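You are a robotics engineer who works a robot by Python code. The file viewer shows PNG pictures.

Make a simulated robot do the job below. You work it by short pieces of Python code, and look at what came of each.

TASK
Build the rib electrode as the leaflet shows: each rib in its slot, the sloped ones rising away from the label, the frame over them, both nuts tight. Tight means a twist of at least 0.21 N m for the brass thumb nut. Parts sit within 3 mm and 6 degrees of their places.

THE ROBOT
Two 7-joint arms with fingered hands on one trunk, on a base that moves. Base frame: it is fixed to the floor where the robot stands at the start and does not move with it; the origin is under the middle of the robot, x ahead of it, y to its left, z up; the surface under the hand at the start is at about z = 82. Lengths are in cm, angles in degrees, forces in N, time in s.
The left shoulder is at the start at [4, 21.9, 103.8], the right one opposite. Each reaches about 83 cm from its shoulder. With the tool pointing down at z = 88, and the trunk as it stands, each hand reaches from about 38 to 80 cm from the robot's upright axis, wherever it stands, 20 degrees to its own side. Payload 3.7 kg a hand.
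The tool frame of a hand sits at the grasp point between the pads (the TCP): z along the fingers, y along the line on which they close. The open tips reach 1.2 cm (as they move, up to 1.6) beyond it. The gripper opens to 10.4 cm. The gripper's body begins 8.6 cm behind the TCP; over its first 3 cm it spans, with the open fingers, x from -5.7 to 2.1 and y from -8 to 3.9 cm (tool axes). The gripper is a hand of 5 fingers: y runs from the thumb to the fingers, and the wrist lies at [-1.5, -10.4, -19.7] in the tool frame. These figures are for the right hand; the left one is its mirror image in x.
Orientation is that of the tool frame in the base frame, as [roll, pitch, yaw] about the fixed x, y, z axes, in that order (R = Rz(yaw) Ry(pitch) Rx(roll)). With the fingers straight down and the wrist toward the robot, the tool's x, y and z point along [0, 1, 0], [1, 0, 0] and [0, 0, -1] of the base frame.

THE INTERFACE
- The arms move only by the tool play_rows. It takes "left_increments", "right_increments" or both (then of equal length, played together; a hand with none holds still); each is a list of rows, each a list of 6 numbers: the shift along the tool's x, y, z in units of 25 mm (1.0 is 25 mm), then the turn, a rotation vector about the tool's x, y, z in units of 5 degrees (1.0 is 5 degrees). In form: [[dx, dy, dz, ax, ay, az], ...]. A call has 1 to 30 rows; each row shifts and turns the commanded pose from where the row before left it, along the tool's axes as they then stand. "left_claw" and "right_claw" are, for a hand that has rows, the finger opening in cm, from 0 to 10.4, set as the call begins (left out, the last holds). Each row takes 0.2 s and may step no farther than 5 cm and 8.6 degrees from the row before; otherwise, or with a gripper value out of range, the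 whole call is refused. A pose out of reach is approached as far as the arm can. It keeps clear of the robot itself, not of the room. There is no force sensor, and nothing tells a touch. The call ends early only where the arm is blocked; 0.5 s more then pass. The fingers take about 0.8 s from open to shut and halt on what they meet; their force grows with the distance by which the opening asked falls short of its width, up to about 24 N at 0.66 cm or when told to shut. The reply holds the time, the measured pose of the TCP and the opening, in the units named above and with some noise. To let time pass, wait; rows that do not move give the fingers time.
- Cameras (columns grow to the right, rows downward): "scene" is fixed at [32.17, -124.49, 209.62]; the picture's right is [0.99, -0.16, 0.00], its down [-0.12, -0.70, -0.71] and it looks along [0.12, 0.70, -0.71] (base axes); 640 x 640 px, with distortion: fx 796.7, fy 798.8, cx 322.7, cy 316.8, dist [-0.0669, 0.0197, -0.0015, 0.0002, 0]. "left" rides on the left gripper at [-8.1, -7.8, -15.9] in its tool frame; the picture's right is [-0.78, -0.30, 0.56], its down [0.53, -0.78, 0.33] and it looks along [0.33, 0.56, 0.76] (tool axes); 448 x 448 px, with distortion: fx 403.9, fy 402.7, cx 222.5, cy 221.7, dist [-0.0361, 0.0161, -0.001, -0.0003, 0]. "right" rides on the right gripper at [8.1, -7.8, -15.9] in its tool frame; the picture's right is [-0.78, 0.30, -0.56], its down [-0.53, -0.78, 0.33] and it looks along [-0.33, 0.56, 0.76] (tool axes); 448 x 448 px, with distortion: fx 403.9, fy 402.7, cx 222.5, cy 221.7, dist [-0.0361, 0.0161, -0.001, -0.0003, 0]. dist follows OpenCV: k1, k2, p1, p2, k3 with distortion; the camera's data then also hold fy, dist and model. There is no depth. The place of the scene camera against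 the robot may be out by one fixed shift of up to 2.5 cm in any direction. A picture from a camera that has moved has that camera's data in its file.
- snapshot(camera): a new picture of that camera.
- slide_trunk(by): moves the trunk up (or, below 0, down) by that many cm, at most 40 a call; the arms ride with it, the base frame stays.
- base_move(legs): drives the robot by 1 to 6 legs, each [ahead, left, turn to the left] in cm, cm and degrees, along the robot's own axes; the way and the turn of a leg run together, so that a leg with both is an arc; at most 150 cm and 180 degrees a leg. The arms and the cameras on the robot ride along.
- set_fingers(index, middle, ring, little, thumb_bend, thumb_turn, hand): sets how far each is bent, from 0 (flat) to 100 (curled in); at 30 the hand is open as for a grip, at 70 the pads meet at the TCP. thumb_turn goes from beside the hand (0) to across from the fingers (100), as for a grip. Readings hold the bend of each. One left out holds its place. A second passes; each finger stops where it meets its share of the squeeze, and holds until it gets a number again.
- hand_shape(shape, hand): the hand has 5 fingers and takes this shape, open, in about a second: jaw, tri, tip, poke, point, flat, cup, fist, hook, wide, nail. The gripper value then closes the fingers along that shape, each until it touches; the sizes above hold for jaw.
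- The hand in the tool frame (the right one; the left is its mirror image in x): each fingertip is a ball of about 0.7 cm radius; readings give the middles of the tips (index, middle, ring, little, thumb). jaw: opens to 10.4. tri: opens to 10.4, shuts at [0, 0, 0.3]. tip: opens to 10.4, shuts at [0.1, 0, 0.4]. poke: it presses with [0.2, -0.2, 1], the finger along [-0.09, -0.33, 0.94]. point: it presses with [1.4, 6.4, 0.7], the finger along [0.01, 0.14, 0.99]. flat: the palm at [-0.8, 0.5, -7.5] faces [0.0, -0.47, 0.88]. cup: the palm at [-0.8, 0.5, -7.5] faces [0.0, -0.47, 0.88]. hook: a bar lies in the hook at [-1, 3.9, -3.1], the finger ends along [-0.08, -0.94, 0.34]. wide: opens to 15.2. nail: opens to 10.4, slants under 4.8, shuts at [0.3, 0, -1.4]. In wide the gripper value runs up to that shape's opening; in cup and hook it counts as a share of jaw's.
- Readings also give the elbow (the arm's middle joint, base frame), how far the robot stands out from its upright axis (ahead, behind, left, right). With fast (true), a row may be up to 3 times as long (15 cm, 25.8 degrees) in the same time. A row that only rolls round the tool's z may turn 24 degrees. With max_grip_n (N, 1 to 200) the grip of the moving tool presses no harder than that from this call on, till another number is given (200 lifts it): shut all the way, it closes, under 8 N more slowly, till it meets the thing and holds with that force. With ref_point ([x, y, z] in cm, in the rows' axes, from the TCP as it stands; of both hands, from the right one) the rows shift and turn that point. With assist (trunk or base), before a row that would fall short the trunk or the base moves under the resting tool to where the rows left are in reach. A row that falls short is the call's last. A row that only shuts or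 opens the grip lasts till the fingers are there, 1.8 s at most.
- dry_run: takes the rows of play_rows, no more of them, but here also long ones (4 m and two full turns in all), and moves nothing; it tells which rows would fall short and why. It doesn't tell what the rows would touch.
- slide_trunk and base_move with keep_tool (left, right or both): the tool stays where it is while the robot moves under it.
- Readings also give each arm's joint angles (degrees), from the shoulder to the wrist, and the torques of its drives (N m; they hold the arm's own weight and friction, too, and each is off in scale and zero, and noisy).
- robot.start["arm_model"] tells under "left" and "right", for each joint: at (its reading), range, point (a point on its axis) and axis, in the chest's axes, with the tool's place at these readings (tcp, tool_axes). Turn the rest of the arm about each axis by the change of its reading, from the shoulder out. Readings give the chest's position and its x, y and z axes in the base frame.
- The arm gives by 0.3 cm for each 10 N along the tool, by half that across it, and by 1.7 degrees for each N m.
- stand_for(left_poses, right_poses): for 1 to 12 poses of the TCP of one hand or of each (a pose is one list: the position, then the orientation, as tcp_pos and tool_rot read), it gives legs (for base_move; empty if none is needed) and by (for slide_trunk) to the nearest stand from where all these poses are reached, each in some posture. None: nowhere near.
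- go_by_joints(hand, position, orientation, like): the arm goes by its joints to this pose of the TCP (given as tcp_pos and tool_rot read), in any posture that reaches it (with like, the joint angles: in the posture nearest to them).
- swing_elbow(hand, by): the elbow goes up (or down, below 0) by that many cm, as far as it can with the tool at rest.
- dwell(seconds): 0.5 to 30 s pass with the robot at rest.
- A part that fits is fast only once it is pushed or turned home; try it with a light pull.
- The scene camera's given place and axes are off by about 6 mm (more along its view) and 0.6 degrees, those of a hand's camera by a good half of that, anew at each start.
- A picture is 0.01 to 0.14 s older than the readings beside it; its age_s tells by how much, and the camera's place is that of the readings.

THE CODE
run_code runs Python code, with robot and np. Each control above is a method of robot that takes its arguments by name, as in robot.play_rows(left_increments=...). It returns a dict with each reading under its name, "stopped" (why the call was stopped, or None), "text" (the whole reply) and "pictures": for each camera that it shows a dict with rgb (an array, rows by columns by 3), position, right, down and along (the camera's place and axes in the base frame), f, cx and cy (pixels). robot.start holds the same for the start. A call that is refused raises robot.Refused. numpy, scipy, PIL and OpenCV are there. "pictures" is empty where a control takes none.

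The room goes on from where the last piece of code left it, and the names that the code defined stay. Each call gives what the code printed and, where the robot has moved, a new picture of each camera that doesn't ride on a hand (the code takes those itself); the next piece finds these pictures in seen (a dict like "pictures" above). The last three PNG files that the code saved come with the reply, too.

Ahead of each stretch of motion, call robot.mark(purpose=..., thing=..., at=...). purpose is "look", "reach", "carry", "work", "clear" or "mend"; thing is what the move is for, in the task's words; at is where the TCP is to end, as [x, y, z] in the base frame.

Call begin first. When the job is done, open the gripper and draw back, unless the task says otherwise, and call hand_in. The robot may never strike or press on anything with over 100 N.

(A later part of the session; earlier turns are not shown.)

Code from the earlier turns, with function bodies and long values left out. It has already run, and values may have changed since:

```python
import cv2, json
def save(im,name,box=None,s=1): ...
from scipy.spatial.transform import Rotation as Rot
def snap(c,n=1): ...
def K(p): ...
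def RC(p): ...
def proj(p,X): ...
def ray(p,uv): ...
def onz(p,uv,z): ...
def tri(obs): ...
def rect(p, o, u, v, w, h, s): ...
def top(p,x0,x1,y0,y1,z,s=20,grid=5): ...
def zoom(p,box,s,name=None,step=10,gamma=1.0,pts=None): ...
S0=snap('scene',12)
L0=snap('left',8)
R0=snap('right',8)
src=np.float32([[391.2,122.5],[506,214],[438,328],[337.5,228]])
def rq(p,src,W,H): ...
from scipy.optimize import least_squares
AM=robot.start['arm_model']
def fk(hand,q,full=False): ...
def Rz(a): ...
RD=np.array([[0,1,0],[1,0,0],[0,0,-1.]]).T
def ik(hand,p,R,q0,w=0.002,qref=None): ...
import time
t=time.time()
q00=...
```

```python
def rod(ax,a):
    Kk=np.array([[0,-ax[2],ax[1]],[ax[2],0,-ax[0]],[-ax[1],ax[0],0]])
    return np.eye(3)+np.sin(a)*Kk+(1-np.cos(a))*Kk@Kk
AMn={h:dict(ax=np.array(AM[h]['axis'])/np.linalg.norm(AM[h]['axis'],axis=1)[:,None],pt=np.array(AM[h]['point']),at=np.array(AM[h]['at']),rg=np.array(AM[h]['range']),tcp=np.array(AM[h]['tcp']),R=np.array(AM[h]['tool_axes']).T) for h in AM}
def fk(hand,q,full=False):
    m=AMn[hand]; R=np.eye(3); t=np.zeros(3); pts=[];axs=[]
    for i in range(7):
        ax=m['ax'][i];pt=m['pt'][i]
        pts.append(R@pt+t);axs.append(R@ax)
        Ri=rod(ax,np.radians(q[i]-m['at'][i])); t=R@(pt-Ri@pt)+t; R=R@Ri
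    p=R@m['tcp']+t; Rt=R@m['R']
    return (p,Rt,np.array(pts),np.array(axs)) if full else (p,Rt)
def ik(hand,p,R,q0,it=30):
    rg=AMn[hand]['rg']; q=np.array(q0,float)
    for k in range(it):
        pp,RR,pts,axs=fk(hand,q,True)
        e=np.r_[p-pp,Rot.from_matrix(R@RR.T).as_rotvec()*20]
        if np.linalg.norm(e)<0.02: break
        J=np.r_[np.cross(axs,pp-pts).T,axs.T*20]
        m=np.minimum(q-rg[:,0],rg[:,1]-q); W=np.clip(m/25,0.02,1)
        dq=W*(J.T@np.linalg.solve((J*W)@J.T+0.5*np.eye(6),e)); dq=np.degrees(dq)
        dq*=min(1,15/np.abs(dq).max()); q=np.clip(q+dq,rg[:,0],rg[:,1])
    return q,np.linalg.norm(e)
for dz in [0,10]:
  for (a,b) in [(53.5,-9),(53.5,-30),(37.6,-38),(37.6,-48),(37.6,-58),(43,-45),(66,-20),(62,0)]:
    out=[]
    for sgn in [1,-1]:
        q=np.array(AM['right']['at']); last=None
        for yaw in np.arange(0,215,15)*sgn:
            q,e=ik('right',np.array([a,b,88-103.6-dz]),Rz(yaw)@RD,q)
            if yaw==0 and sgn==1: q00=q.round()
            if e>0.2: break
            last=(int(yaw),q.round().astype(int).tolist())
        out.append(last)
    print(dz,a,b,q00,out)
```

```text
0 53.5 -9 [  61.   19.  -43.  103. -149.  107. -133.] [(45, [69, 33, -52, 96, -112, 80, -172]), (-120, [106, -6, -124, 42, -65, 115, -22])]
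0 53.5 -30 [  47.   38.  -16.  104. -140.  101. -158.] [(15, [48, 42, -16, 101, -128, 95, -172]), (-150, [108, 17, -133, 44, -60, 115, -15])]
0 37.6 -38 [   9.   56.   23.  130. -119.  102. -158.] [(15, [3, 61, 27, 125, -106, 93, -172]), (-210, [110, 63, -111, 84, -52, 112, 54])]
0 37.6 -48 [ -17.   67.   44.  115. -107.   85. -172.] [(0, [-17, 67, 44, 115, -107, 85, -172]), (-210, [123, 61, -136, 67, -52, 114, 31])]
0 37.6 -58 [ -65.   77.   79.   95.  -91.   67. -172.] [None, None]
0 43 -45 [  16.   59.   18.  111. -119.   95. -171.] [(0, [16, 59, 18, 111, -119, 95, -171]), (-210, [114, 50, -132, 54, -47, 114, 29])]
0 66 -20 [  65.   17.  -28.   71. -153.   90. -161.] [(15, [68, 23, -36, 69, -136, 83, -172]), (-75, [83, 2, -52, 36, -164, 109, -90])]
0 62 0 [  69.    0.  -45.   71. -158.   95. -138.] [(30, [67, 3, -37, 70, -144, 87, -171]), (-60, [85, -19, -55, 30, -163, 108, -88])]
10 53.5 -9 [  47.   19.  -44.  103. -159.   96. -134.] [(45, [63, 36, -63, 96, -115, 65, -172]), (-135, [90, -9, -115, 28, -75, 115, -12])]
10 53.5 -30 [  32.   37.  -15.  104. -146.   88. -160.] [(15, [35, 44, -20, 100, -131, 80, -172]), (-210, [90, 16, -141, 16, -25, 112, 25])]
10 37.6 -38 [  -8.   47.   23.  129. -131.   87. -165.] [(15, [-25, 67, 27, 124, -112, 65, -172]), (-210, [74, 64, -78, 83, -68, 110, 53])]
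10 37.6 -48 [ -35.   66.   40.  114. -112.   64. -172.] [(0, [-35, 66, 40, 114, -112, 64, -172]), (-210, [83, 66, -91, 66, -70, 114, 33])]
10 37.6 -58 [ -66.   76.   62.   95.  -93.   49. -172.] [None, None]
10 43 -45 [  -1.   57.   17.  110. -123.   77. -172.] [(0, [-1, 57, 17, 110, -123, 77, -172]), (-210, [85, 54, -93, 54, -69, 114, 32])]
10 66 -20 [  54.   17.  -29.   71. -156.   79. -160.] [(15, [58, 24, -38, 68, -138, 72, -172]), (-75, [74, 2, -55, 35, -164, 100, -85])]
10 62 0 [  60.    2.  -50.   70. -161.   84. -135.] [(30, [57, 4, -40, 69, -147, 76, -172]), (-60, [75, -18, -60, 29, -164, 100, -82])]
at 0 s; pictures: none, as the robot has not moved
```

```python
tcp_end=np.array([3.8,-20,0])+Rz(22)@np.array([45.3,-23.4,111.4])
robot.mark(purpose='reach',thing='ribs in the rack',at=tcp_end.round(1).tolist())
r=robot.base_move(legs=[[0,-20.5,22]])
print(r['text'])
ST=r
S1=snap('scene',8);L1=snap('left',6);R1=snap('right',6)
save(L1['rgb'],'l.png',None,2);save(R1['rgb'],'r.png',None,2)
```

```text
time: 2.1
left_tcp_pos: [37.73, 5.61, 112.64]
left_tool_rot: [-179.9, 0.0, 112.2]
left_grip_width: 10.34
left_shape: jaw
left_bend: [30.0, 30.0, 30.0, 30.0, 30.0, 97.0]
left_fingertips: [[-0.63, 5.82, 0.31], [1.11, 5.94, 0.41], [2.85, 6.02, -0.01], [4.3, 5.7, -1.88], [0.04, -5.98, 0.26]]
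left_joint angles: [113.9, 32.0, -59.7, 105.8, 85.0, -115.2, 69.7]
left_joint torques: [14.08, -0.32, 3.5, -2.55, -0.64, 0.35, 0.01]
left_elbow: [16.72, 25.0, 115.89]
right_tcp_pos: [54.6, -25.02, 111.52]
right_tool_rot: [-179.8, -0.1, 112.1]
right_grip_width: 10.36
right_shape: jaw
right_bend: [30.0, 30.0, 30.0, 30.0, 30.0, 97.0]
right_fingertips: [[0.57, 5.78, 0.29], [-1.13, 5.9, 0.4], [-2.82, 5.94, 0.03], [-4.36, 5.7, -1.93], [-0.04, -5.95, 0.18]]
right_joint angles: [102.7, 45.5, -49.5, 102.8, -102.7, 115.0, -131.5]
right_joint torques: [12.89, -1.23, 4.75, -1.21, -0.51, -0.53, 0.07]
right_elbow: [45.03, -50.71, 110.18]
trunk travel left (down, up): [-27.5, 19.6]
robot x, y, heading: [3.93, -20.86, 22.0]
stands out: [52.8, 40.9, 44.4, 51.5]
chest position: [4.17, -20.45, 103.76]
chest axes: [[0.9264, 0.3764, -0.0015], [-0.3764, 0.9264, 0.0013], [0.0019, -0.0006, 1.0]]
at 2 s; pictures: scene, l.png, r.png
```

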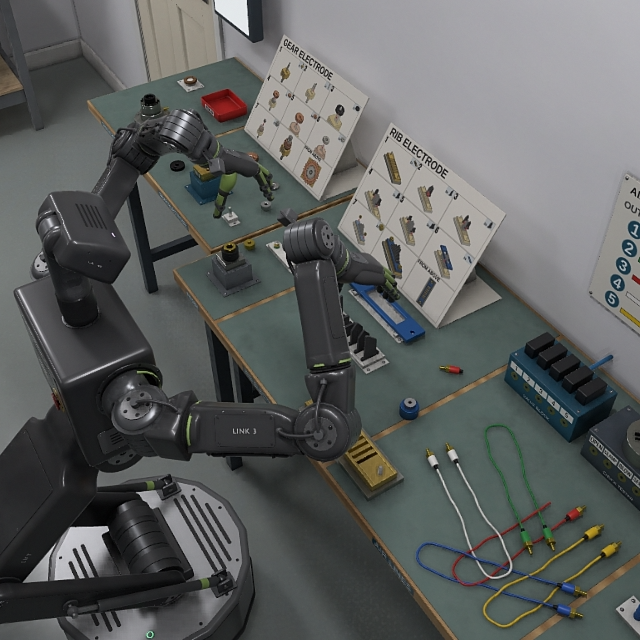

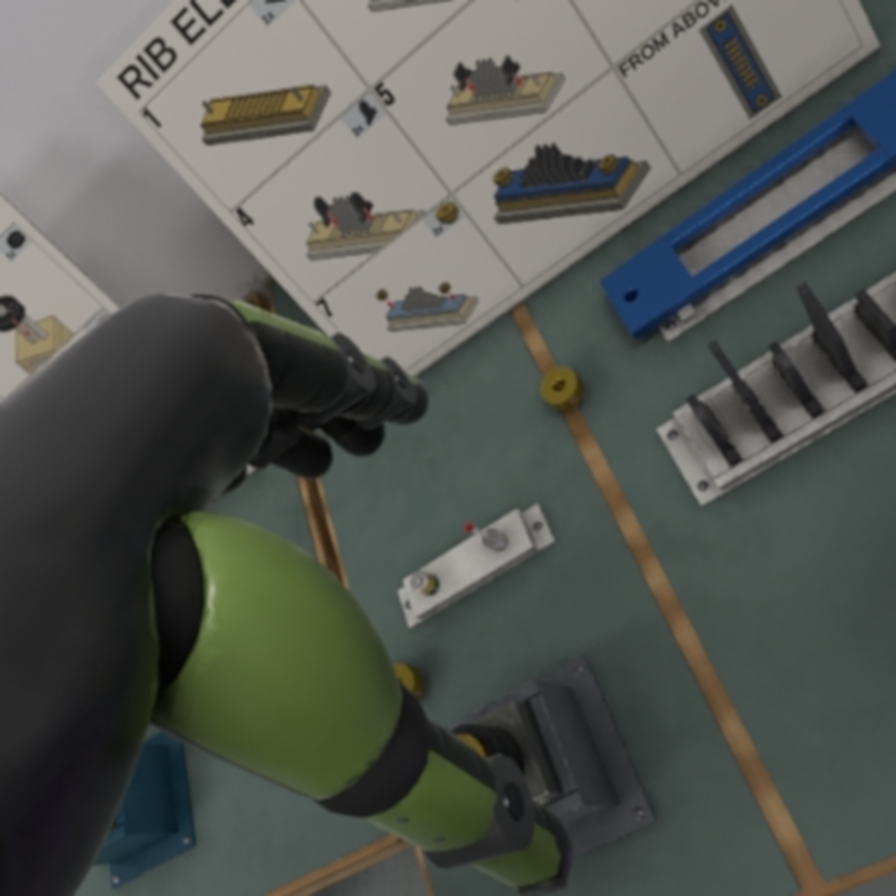

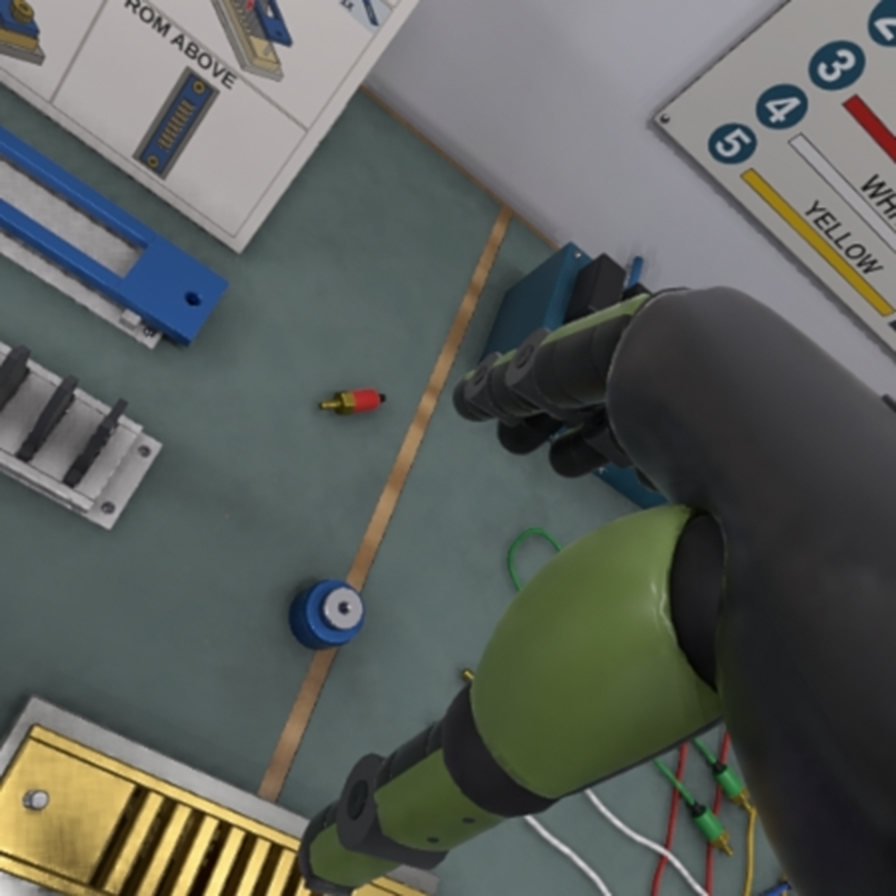

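```python
TH=22.0
RB=Rz(TH)
def B2W(x): return np.asarray(x,float)@RB.T
def W2B(x): return np.asarray(x,float)@RB
def tob(p):
    q=dict(p)
    for k in ['position','right','down','along']: q[k]=W2B(p[k])
    return q
S0b,L0b,R0b,S1b,L1b,R1b=[tob(p) for p in (S0,L0,R0,S1,L1,R1)]
a=top(L0b,25,75,-40,25,82,10);b=top(L1b,25,75,-40,25,82,10)
save(np.hstack([a,b]),'a.png')
a=top(R0b,25,75,-75,-10,82,10);b=top(R1b,25,75,-75,-10,82,10)
save(np.hstack([a,b]),'b.png')
zoom(S0,(295,280,395,380),11,'c.png',gamma=0.55)
```

```text
at 2 s; pictures: a.png, b.png, c.png
```

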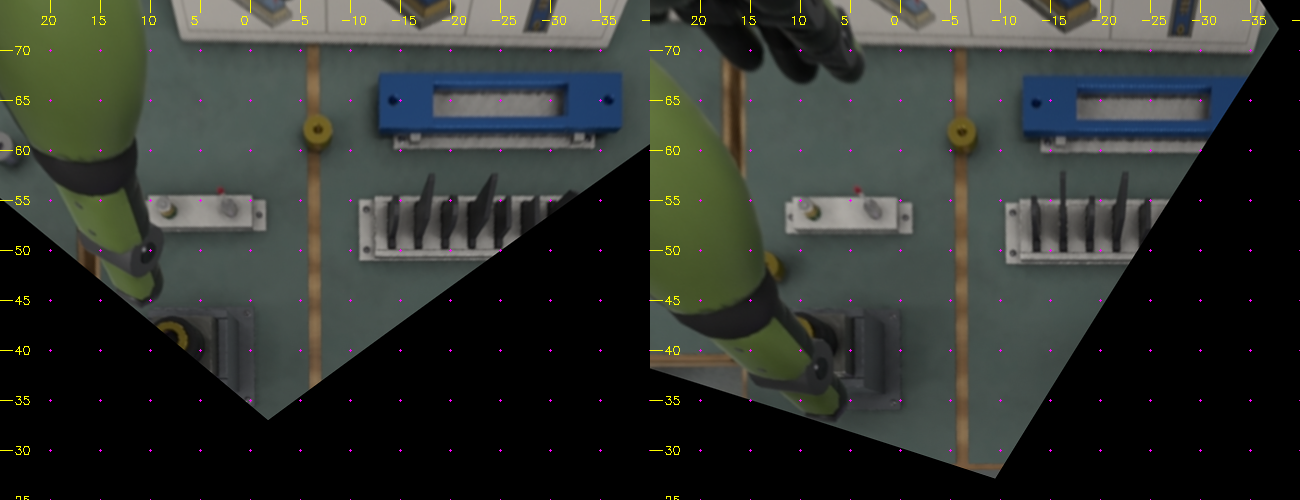

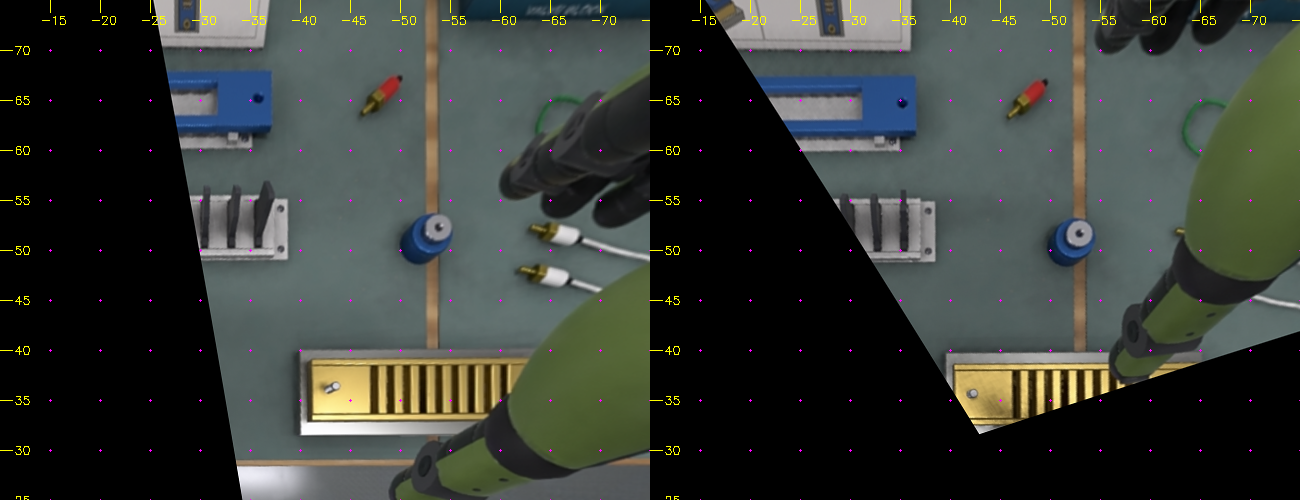

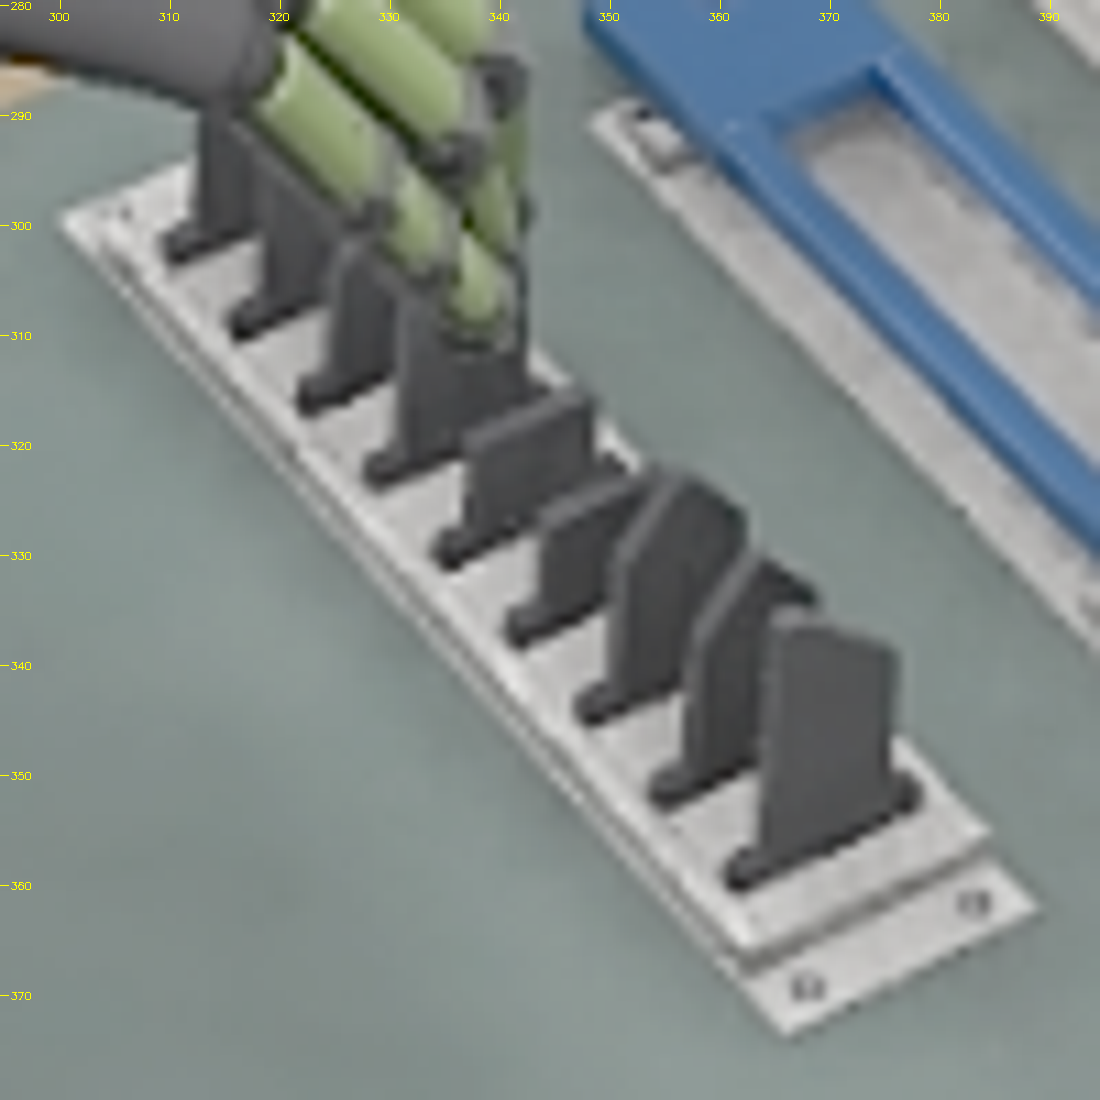

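```python
ps=[robot.snapshot(camera='right')['pictures']['right'] for i in range(5)]
print(np.round([p['position'] for p in ps],3), np.round([p['along'] for p in ps],4))
zoom(L0,(330,70,448,280),5,'a.png',gamma=0.55)
a=zoom(R0,(0,120,100,225),6,gamma=0.55); b=zoom(R1,(0,160,100,265),6,gamma=0.55)
save(np.hstack([a,b]),'b.png')
a=zoom(S0,(295,410,365,480),9,gamma=0.6); b=zoom(R0,(150,340,220,410),9,gamma=0.8)
save(np.hstack([a,b]),'c.png')
```

```text
[[ 44.46 -20.55 127.28]
 [ 44.46 -20.55 127.28]
 [ 44.46 -20.55 127.28]
 [ 44.46 -20.55 127.28]
 [ 44.46 -20.55 127.28]] [[ 0.6399 -0.0997 -0.7619]
 [ 0.6399 -0.0997 -0.7619]
 [ 0.6399 -0.0997 -0.7619]
 [ 0.6399 -0.0997 -0.7619]
 [ 0.6399 -0.0997 -0.7619]]
at 2 s; pictures: a.png, b.png, c.png
```

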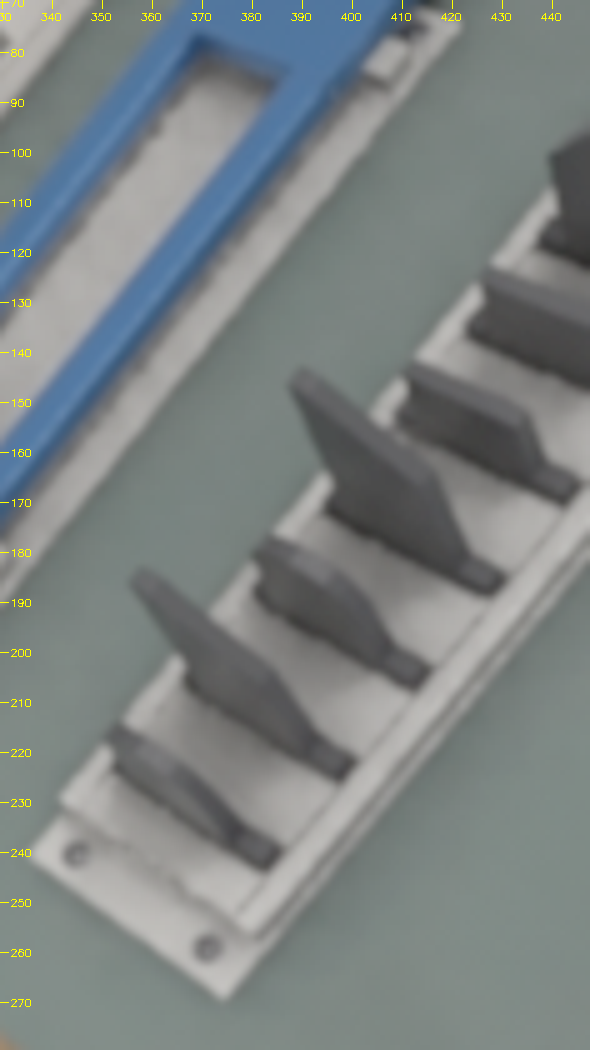

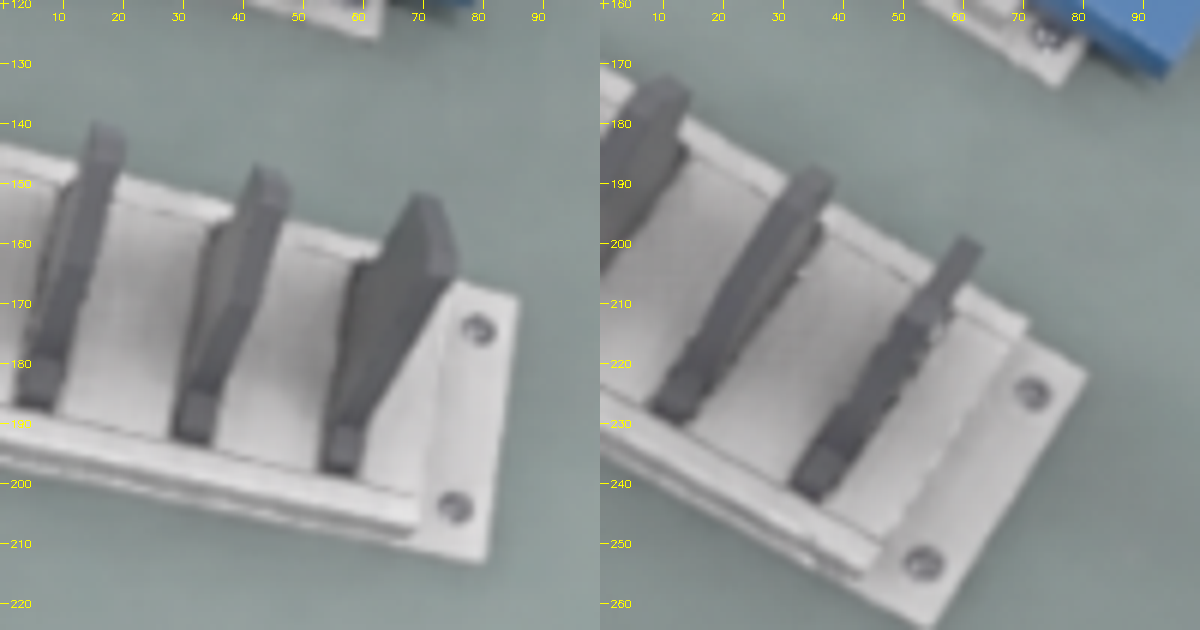

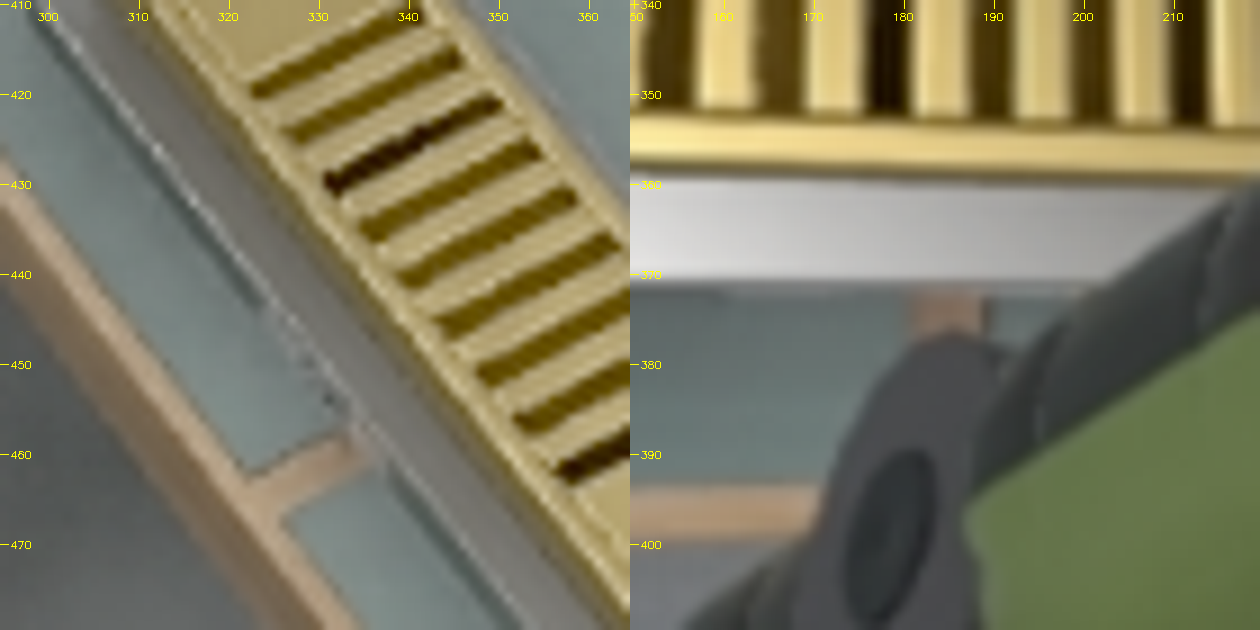

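```python
def show(n,obs):
    X,e=tri(obs); print(n,X.round(2),e); return X
show('rack screw far R',[(R0b,(79,174.4)),(R1b,(71.5,224.8))])
show('rack screw near R',[(R0b,(75.1,204)),(R1b,(53.4,253.3))])
print(onz(R0b,(79,174.4),82.3),onz(R1b,(71.5,224.8),82.3),onz(S0b,(383,361.5),82.3))
print(onz(R0b,(75.1,204),82.3),onz(R1b,(53.4,253.3),82.3),onz(S0b,(368,369.3),82.3))
print(onz(L0b,(344.8,240.2),82.3),onz(L0b,(371,259),82.3))
# rib planes in scene
Sx=dict(S0b); Sx['position']=S0b['position']+ (onz(R1b,(53.4,253.3),82.3)-onz(S0b,(368,369.3),82.3))
def side(p,b,a0=48,a1=56,z0=81,z1=91,s=30,g=0.55):
    im=rect(p,[a0,b,z1],[1,0,0],[0,0,-1],a1-a0,z1-z0,s)
    im=(255*(im/255.)**g).astype(np.uint8).copy()
    for a in np.arange(np.ceil(a0),a1):
        for z in np.arange(np.ceil(z0),z1):
            cv2.circle(im,(int((a-a0)*s),int((z1-z)*s)),1,(255,0,255),-1)
        cv2.putText(im,'%d'%a,(int((a-a0)*s)-8,10),0,.35,(255,255,0),1)
    for z in np.arange(np.ceil(z0),z1): cv2.putText(im,'%d'%z,(0,int((z1-z)*s)+4),0,.35,(255,255,0),1)
    return im
save(np.vstack([np.hstack([side(Sx,-35.4+2.65*i,s=36) for i in range(5)]),np.hstack([side(L0b,-13.6-2.65*i,s=36) for i in range(5)])]),'a.png')
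```

```text
rack screw far R [ 53.25 -37.71  83.54] [array([0.1, 0.3]), array([ 0.1, -0.2])]
rack screw near R [ 49.35 -37.72  83.57] [array([0.1, 0.3]), array([ 0. , -0.2])]
[ 53.96579849 -37.95985625  82.3       ] [ 53.77875026 -37.77751723  82.3       ] [ 53.58956761 -37.19338707  82.3       ]
[ 49.96253405 -37.98497     82.3       ] [ 49.77593826 -37.79845194  82.3       ] [ 49.62098448 -37.35398022  82.3       ]
[ 53.92085859 -11.6485831   82.3       ] [ 49.92321915 -11.67280568  82.3       ]
at 2 s; pictures: a.png
```

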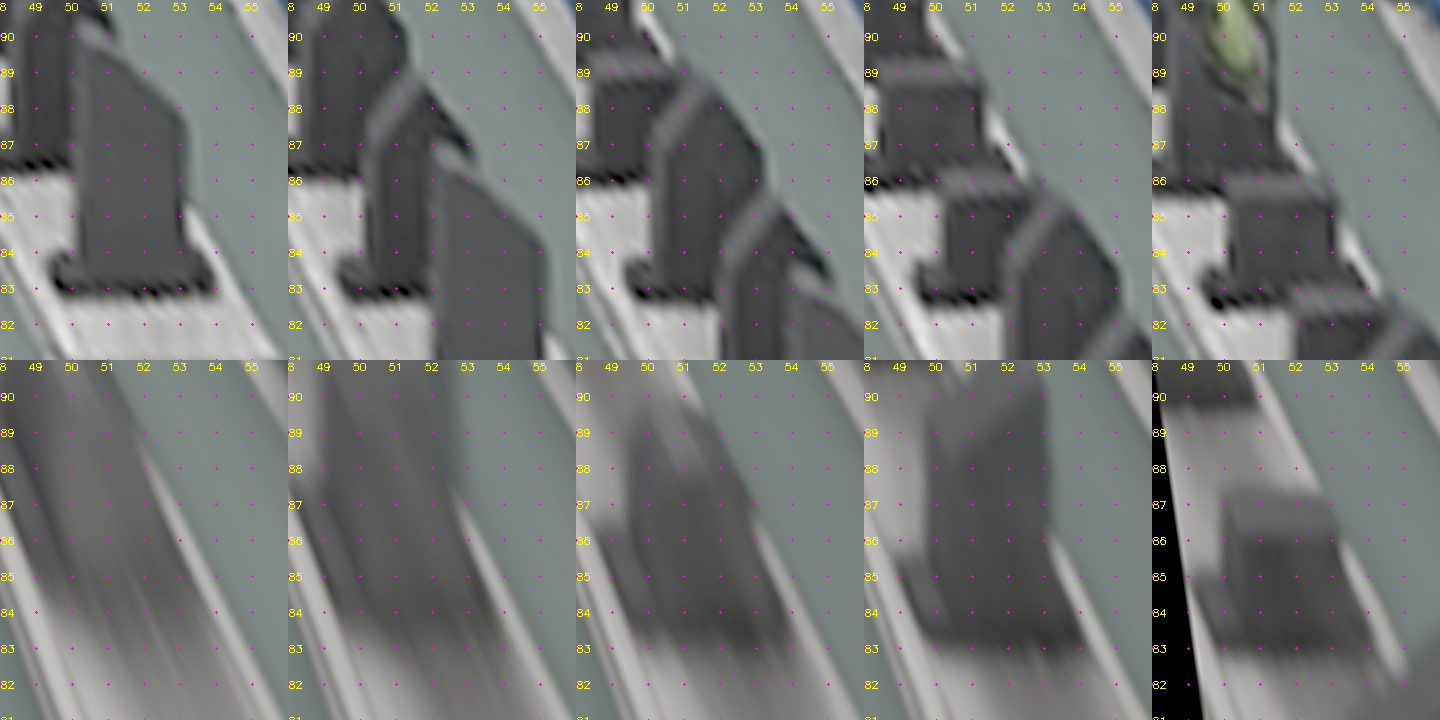

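```python
def pose(r,h):
    return W2B(r[h+'_tcp_pos']), RB.T@Rot.from_euler('xyz',r[h+'_tool_rot'],degrees=True).as_matrix()
def RY(yaw): return Rz(yaw)@RD
def yawof(R): return np.degrees(np.arctan2(R[1,1],R[0,1]))
CMD={h:pose(ST,h) for h in ['left','right']}
def torows(p,R,poses):
    rows=[]
    for p2,R2 in poses:
        p2=np.asarray(p2,float)
        rows.append(np.r_[R.T@(p2-p)/2.5,np.degrees(Rot.from_matrix(R.T@R2).as_rotvec())/5].round(5).tolist()); p,R=p2,R2
    return rows
def dry(h,wps):
    r=robot.dry_run(**{h+'_increments':torows(*CMD[h],[(p,RY(y)) for p,y in wps])}); print(r['text']); return r
print(CMD)
dry('right',[((51.6,-22,96),0),((51.6,-22,86.5),0),((51.6,-14,86),0),((51.6,-35,86),0),((51.6,-35,97),0),((35.7,-52,97),0),((35.7,-52,88),0),((35.7,-58.5,87),0),((35.7,-62.5,87),0)])
dry('right',[((51.6,-35,97),0),((43,-45,97),-90),((35.7,-52,97),-180),((35.7,-52,88),-180)])
dry('right',[((63.5,-24.5,97),0),((63.5,-24.5,84),0),((60.5,-6.3,90),0),((60.5,-6.3,83),0)])
dry('left',[((37,10,112.6),0)])
```

```text
{'left': (array([ 37.08418982,  -8.93240535, 112.64      ]), array([[-3.49065142e-03,  9.99992385e-01, -1.74531773e-03],
       [ 9.99993908e-01,  3.49064610e-03, -6.09233293e-06],
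       [ 0.00000000e+00, -1.74532837e-03, -9.99998477e-01]])), 'right': (array([ 41.25158149, -43.65166004, 111.52      ]), array([[-0.00174533,  0.99999237, -0.00349369],
       [ 0.99999695,  0.00175141,  0.00173922],
       [ 0.00174533, -0.00349065, -0.99999238]]))}
every row is in reach
right fingertips at the last pose, as now bent (base frame): [[61.6, -41.8, 86.8], [62.4, -43.3, 86.7], [63.0, -44.9, 87.1], [63.4, -46.3, 89.0], [51.0, -46.7, 86.8]]
every row is in reach
right fingertips at the last pose, as now bent (base frame): [[47.4, -37.5, 87.7], [46.7, -35.9, 87.6], [46.0, -34.4, 88.0], [45.6, -32.9, 89.9], [58.0, -32.5, 87.8]]
right hand would fall short: row 3, 4 (row 3: joint 2 at its end (1 is at the shoulder); short by 0.9 cm and 0.0 degrees; another posture of the arm reaches the last pose; with assist the robot looks for a place from which the rows are in reach)
right fingertips at the last pose, as now bent (base frame): [[63.6, 19.6, 82.8], [64.3, 18.1, 82.7], [64.9, 16.5, 83.1], [65.3, 15.1, 85.0], [52.9, 14.7, 82.8]]
every row is in reach
left fingertips at the last pose, as now bent (base frame): [[36.0, 24.9, 112.4], [35.5, 26.5, 112.3], [35.0, 28.1, 112.7], [34.1, 29.4, 114.6], [25.0, 21.1, 112.5]]
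at 2 s; pictures: scene
```

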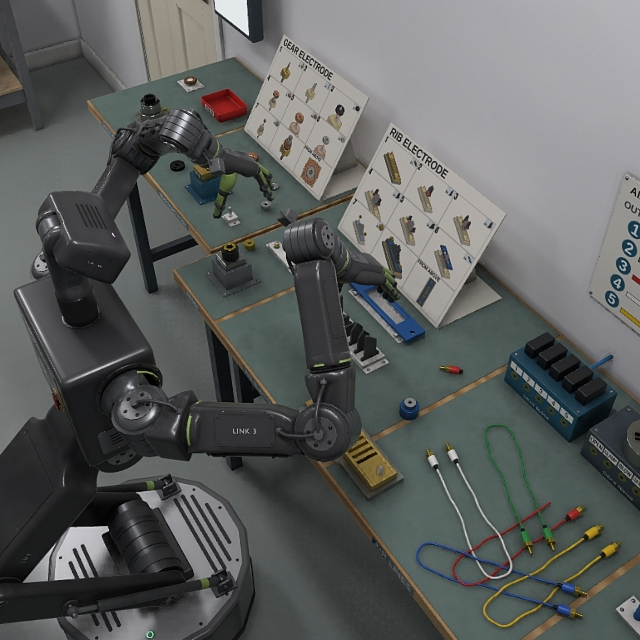

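```python
KY=0.5
YAW={'left':0.,'right':0.}
def plan(p0,y0,wps,v=4.0,acc=1.3,rad=4.0,vend=0.4):
    pts=[np.r_[p0,y0*KY]]+[np.r_[np.asarray(p,float),y*KY] for p,y in wps]
    dense=[pts[0]]
    for i in range(1,len(pts)-1):
        a,b,c=pts[i-1],pts[i],pts[i+1]
        la,lc=np.linalg.norm(a-b),np.linalg.norm(c-b)
        ra=rad[i-1] if np.ndim(rad) else rad
        r=min(ra,la*(0.5 if i>1 else 0.9),lc*(0.5 if i<len(pts)-2 else 0.9))
        s,e=b+(a-b)/la*r,b+(c-b)/lc*r
        for t in np.linspace(0,1,12): dense.append((1-t)**2*s+2*t*(1-t)*b+t*t*e)
    dense.append(pts[-1]); dense=np.array(dense)
    S=np.r_[0,np.cumsum(np.linalg.norm(np.diff(dense,axis=0),axis=1))]; L=S[-1]
    for n in range(1,200):
        k=np.arange(n); st=np.minimum(v,np.minimum(acc*(k+0.7),vend+acc*(n-1-k)))
        if st.sum()>=L: break
    s=np.cumsum(st)*L/st.sum()
    Q=np.stack([np.interp(s,S,dense[:,j]) for j in range(4)],1)
    return [(q[:3],q[3]/KY) for q in Q]
LOG=[]
def play(pl,**kw):
    # pl: {hand:[(p,yaw or R),...]}
    global ST
    n=max(len(x) for x in pl.values())
    pl={h:[(np.asarray(p,float),(RY(y) if np.ndim(y)==0 else y),y) for p,y in list(x)+[x[-1]]*(n-len(x))] for h,x in pl.items()}
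    for i in range(0,n,30):
        args=dict(kw)
        for h,x in pl.items(): args[h+'_increments']=torows(*CMD[h],[(p,R) for p,R,_ in x[i:i+30]])
        r=robot.play_rows(**args); ST=r
        for h,x in pl.items():
            p,R,y=x[i:i+30][-1]; CMD[h]=(p,R); YAW[h]=y if np.ndim(y)==0 else YAW[h]+((yawof(R)-YAW[h]+180)%360-180)
        if r['stopped']:
            print('STOPPED',r['stopped']); print(r['text']); break
    for h in pl: rep(h)
    return r
def rep(h,r=None):
    r=r or ST
    p,R=pose(r,h); e=np.degrees(Rot.from_matrix(R@CMD[h][1].T).as_rotvec())
    LOG.append((h,CMD[h],(p,R),r))
    print(h,'t',r['time'],'cmd',CMD[h][0].round(2),'yaw %.1f'%YAW[h],'err',(p-CMD[h][0]).round(2),e.round(1),'grip',r[h+'_grip_width'],'q',np.round(r[h+'_joint angles']).astype(int).tolist())
def go(h,wps,claw=None,v=4.0,acc=1.3,rad=4.0,vend=0.4,**kw):
    if claw is not None: kw[h+'_claw']=claw
    return play({h:plan(CMD[h][0],YAW[h],wps,v,acc,rad,vend)},**kw)
def mark(purpose,thing,at): robot.mark(purpose=purpose,thing=thing,at=B2W(at).round(1).tolist())
PICS={}
def pic(name,c='right'):
    p=tob(snap(c,1)); p['st']=ST
    if c!='scene': p['tool']=pose(ST,c); p['cmd']=CMD[c]
    p['cam']=c; PICS[name]=p; return p
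mark('reach','first tall sloped rib',(51.6,-22,87))
ST=robot.hand_shape(shape='tip',hand='right'); print(ST['right_fingertips'],ST['right_bend'])
play({'right':plan(CMD['right'][0],0,[((51.6,-22,96),0)]),'left':plan(CMD['left'][0],0,[((39,12,112.6),0)])},right_claw=5.0)
print(ST['right_fingertips'],ST['right_bend'])
p=pic('h1');save(p['rgb'],'r.png',None,2.5)
p=pic('hl','left');save(p['rgb'],'l.png',None,2)
```

```text
[[-0.04, 5.75, 0.19], [-0.89, -0.41, -4.48], [-2.5, -0.79, -5.29], [-3.52, -0.85, -5.64], [-0.04, -5.95, 0.18]] [31.0, 92.0, 94.0, 92.0, 33.0, 97.0]
right t 6.8 cmd [ 51.6 -22.   96. ] yaw 0.0 err [-0.21  0.11  0.12] [-0.   0.2  0.1] grip 5.01 q [100, 18, -80, 88, -116, 90, -112]
left t 6.8 cmd [ 39.   12.  112.6] yaw 0.0 err [-0.26  0.36  0.08] [-0.1  0.1  0.2] grip 10.34 q [121, 63, -70, 100, 90, -104, 37]
[[0.06, 3.27, 0.4], [-0.92, -0.45, -4.72], [-2.49, -0.7, -5.5], [-3.61, -0.96, -6.12], [0.02, -3.36, 0.28]] [51.0, 93.0, 95.0, 96.0, 51.0, 100.0]
at 7 s; pictures: scene, r.png, l.png
```

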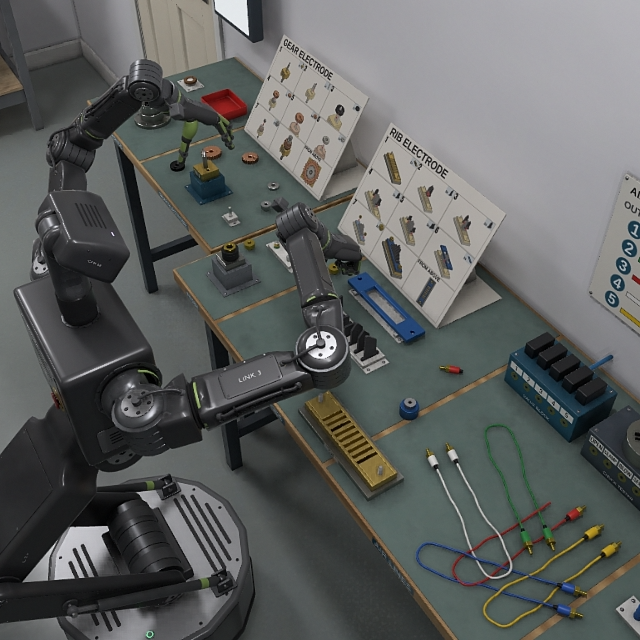

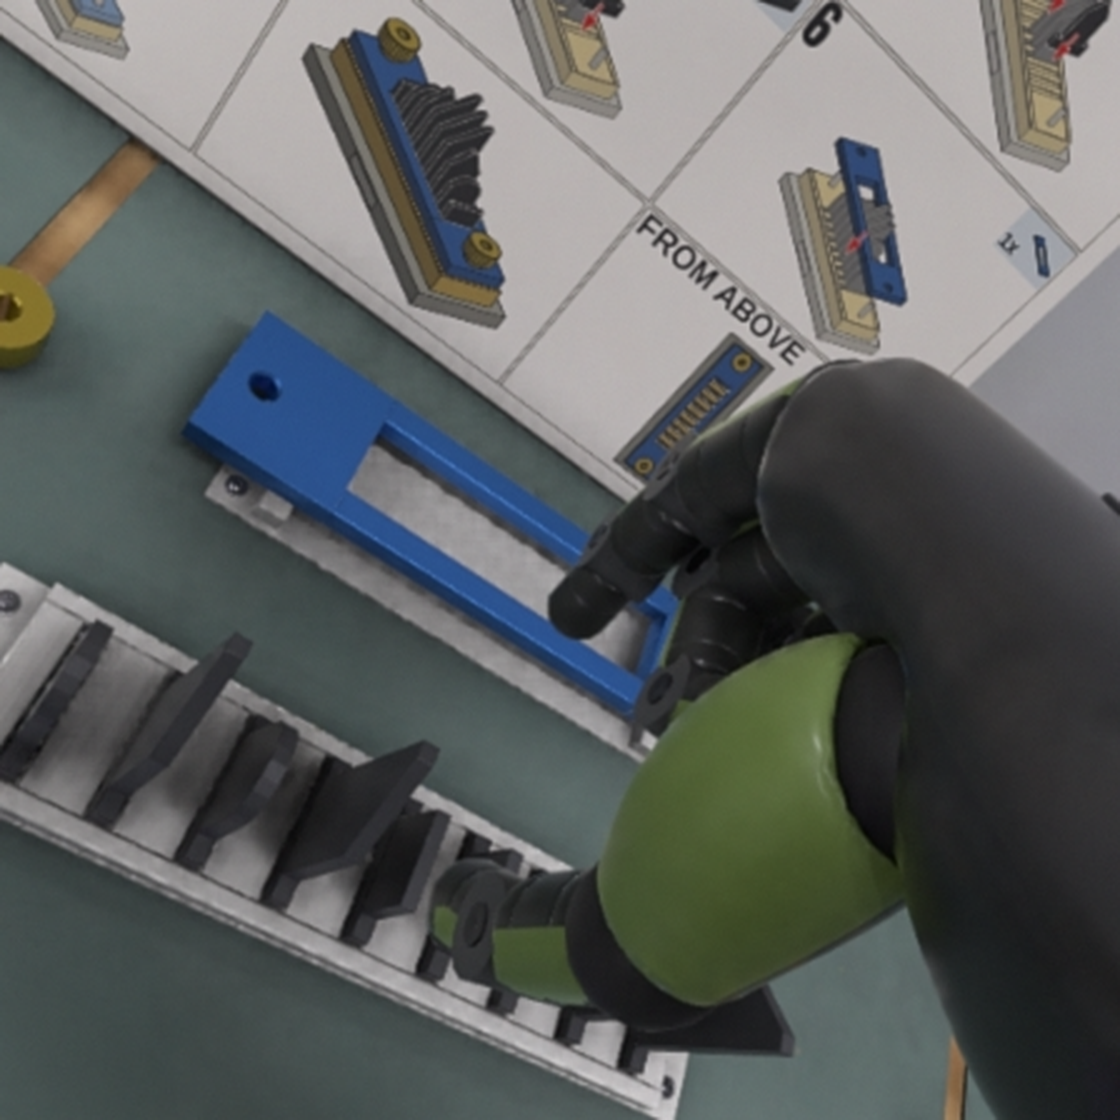

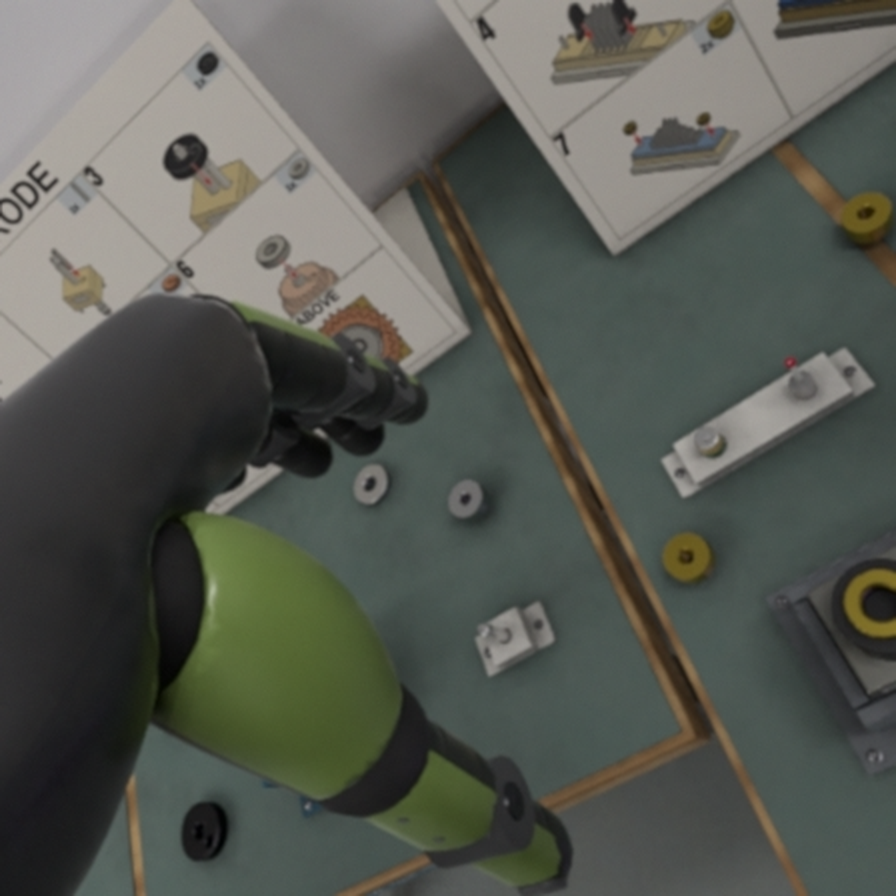

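```python
H1=PICS['h1']
def undist_view(p,center,up,fov,N,g=0.6):
    # virtual pinhole view toward pixel 'center'
    d=ray(p,center); r=np.cross(d,up); r/=np.linalg.norm(r); dn=np.cross(d,r)
    t=np.tan(np.radians(fov/2)); U,V=np.meshgrid(np.linspace(-t,t,N),np.linspace(-t,t,N))
    uv=proj(p,p['position']+d+U[...,None]*r+V[...,None]*dn).astype(np.float32)
    im=cv2.remap(p['rgb'],uv[...,0],uv[...,1],cv2.INTER_LANCZOS4)
    return (255*(im/255.)**g).astype(np.uint8)
a=undist_view(H1,(165,68),[0,0,1],19,700,0.55); b=undist_view(H1,(418,30),[0,0,1],12,700,0.55)
save(np.hstack([a,b]),'a.png')
zoom(H1,(0,220,200,400),6.5,'b.png',gamma=0.55)
a=undist_view(PICS['hl'],(308,20),[0,0,1],14,600,0.55); b=undist_view(L1b,(172,112),[0,0,1],12,600,0.55)
save(np.hstack([a,b]),'c.png')
```

```text
at 7 s; pictures: a.png, b.png, c.png
```

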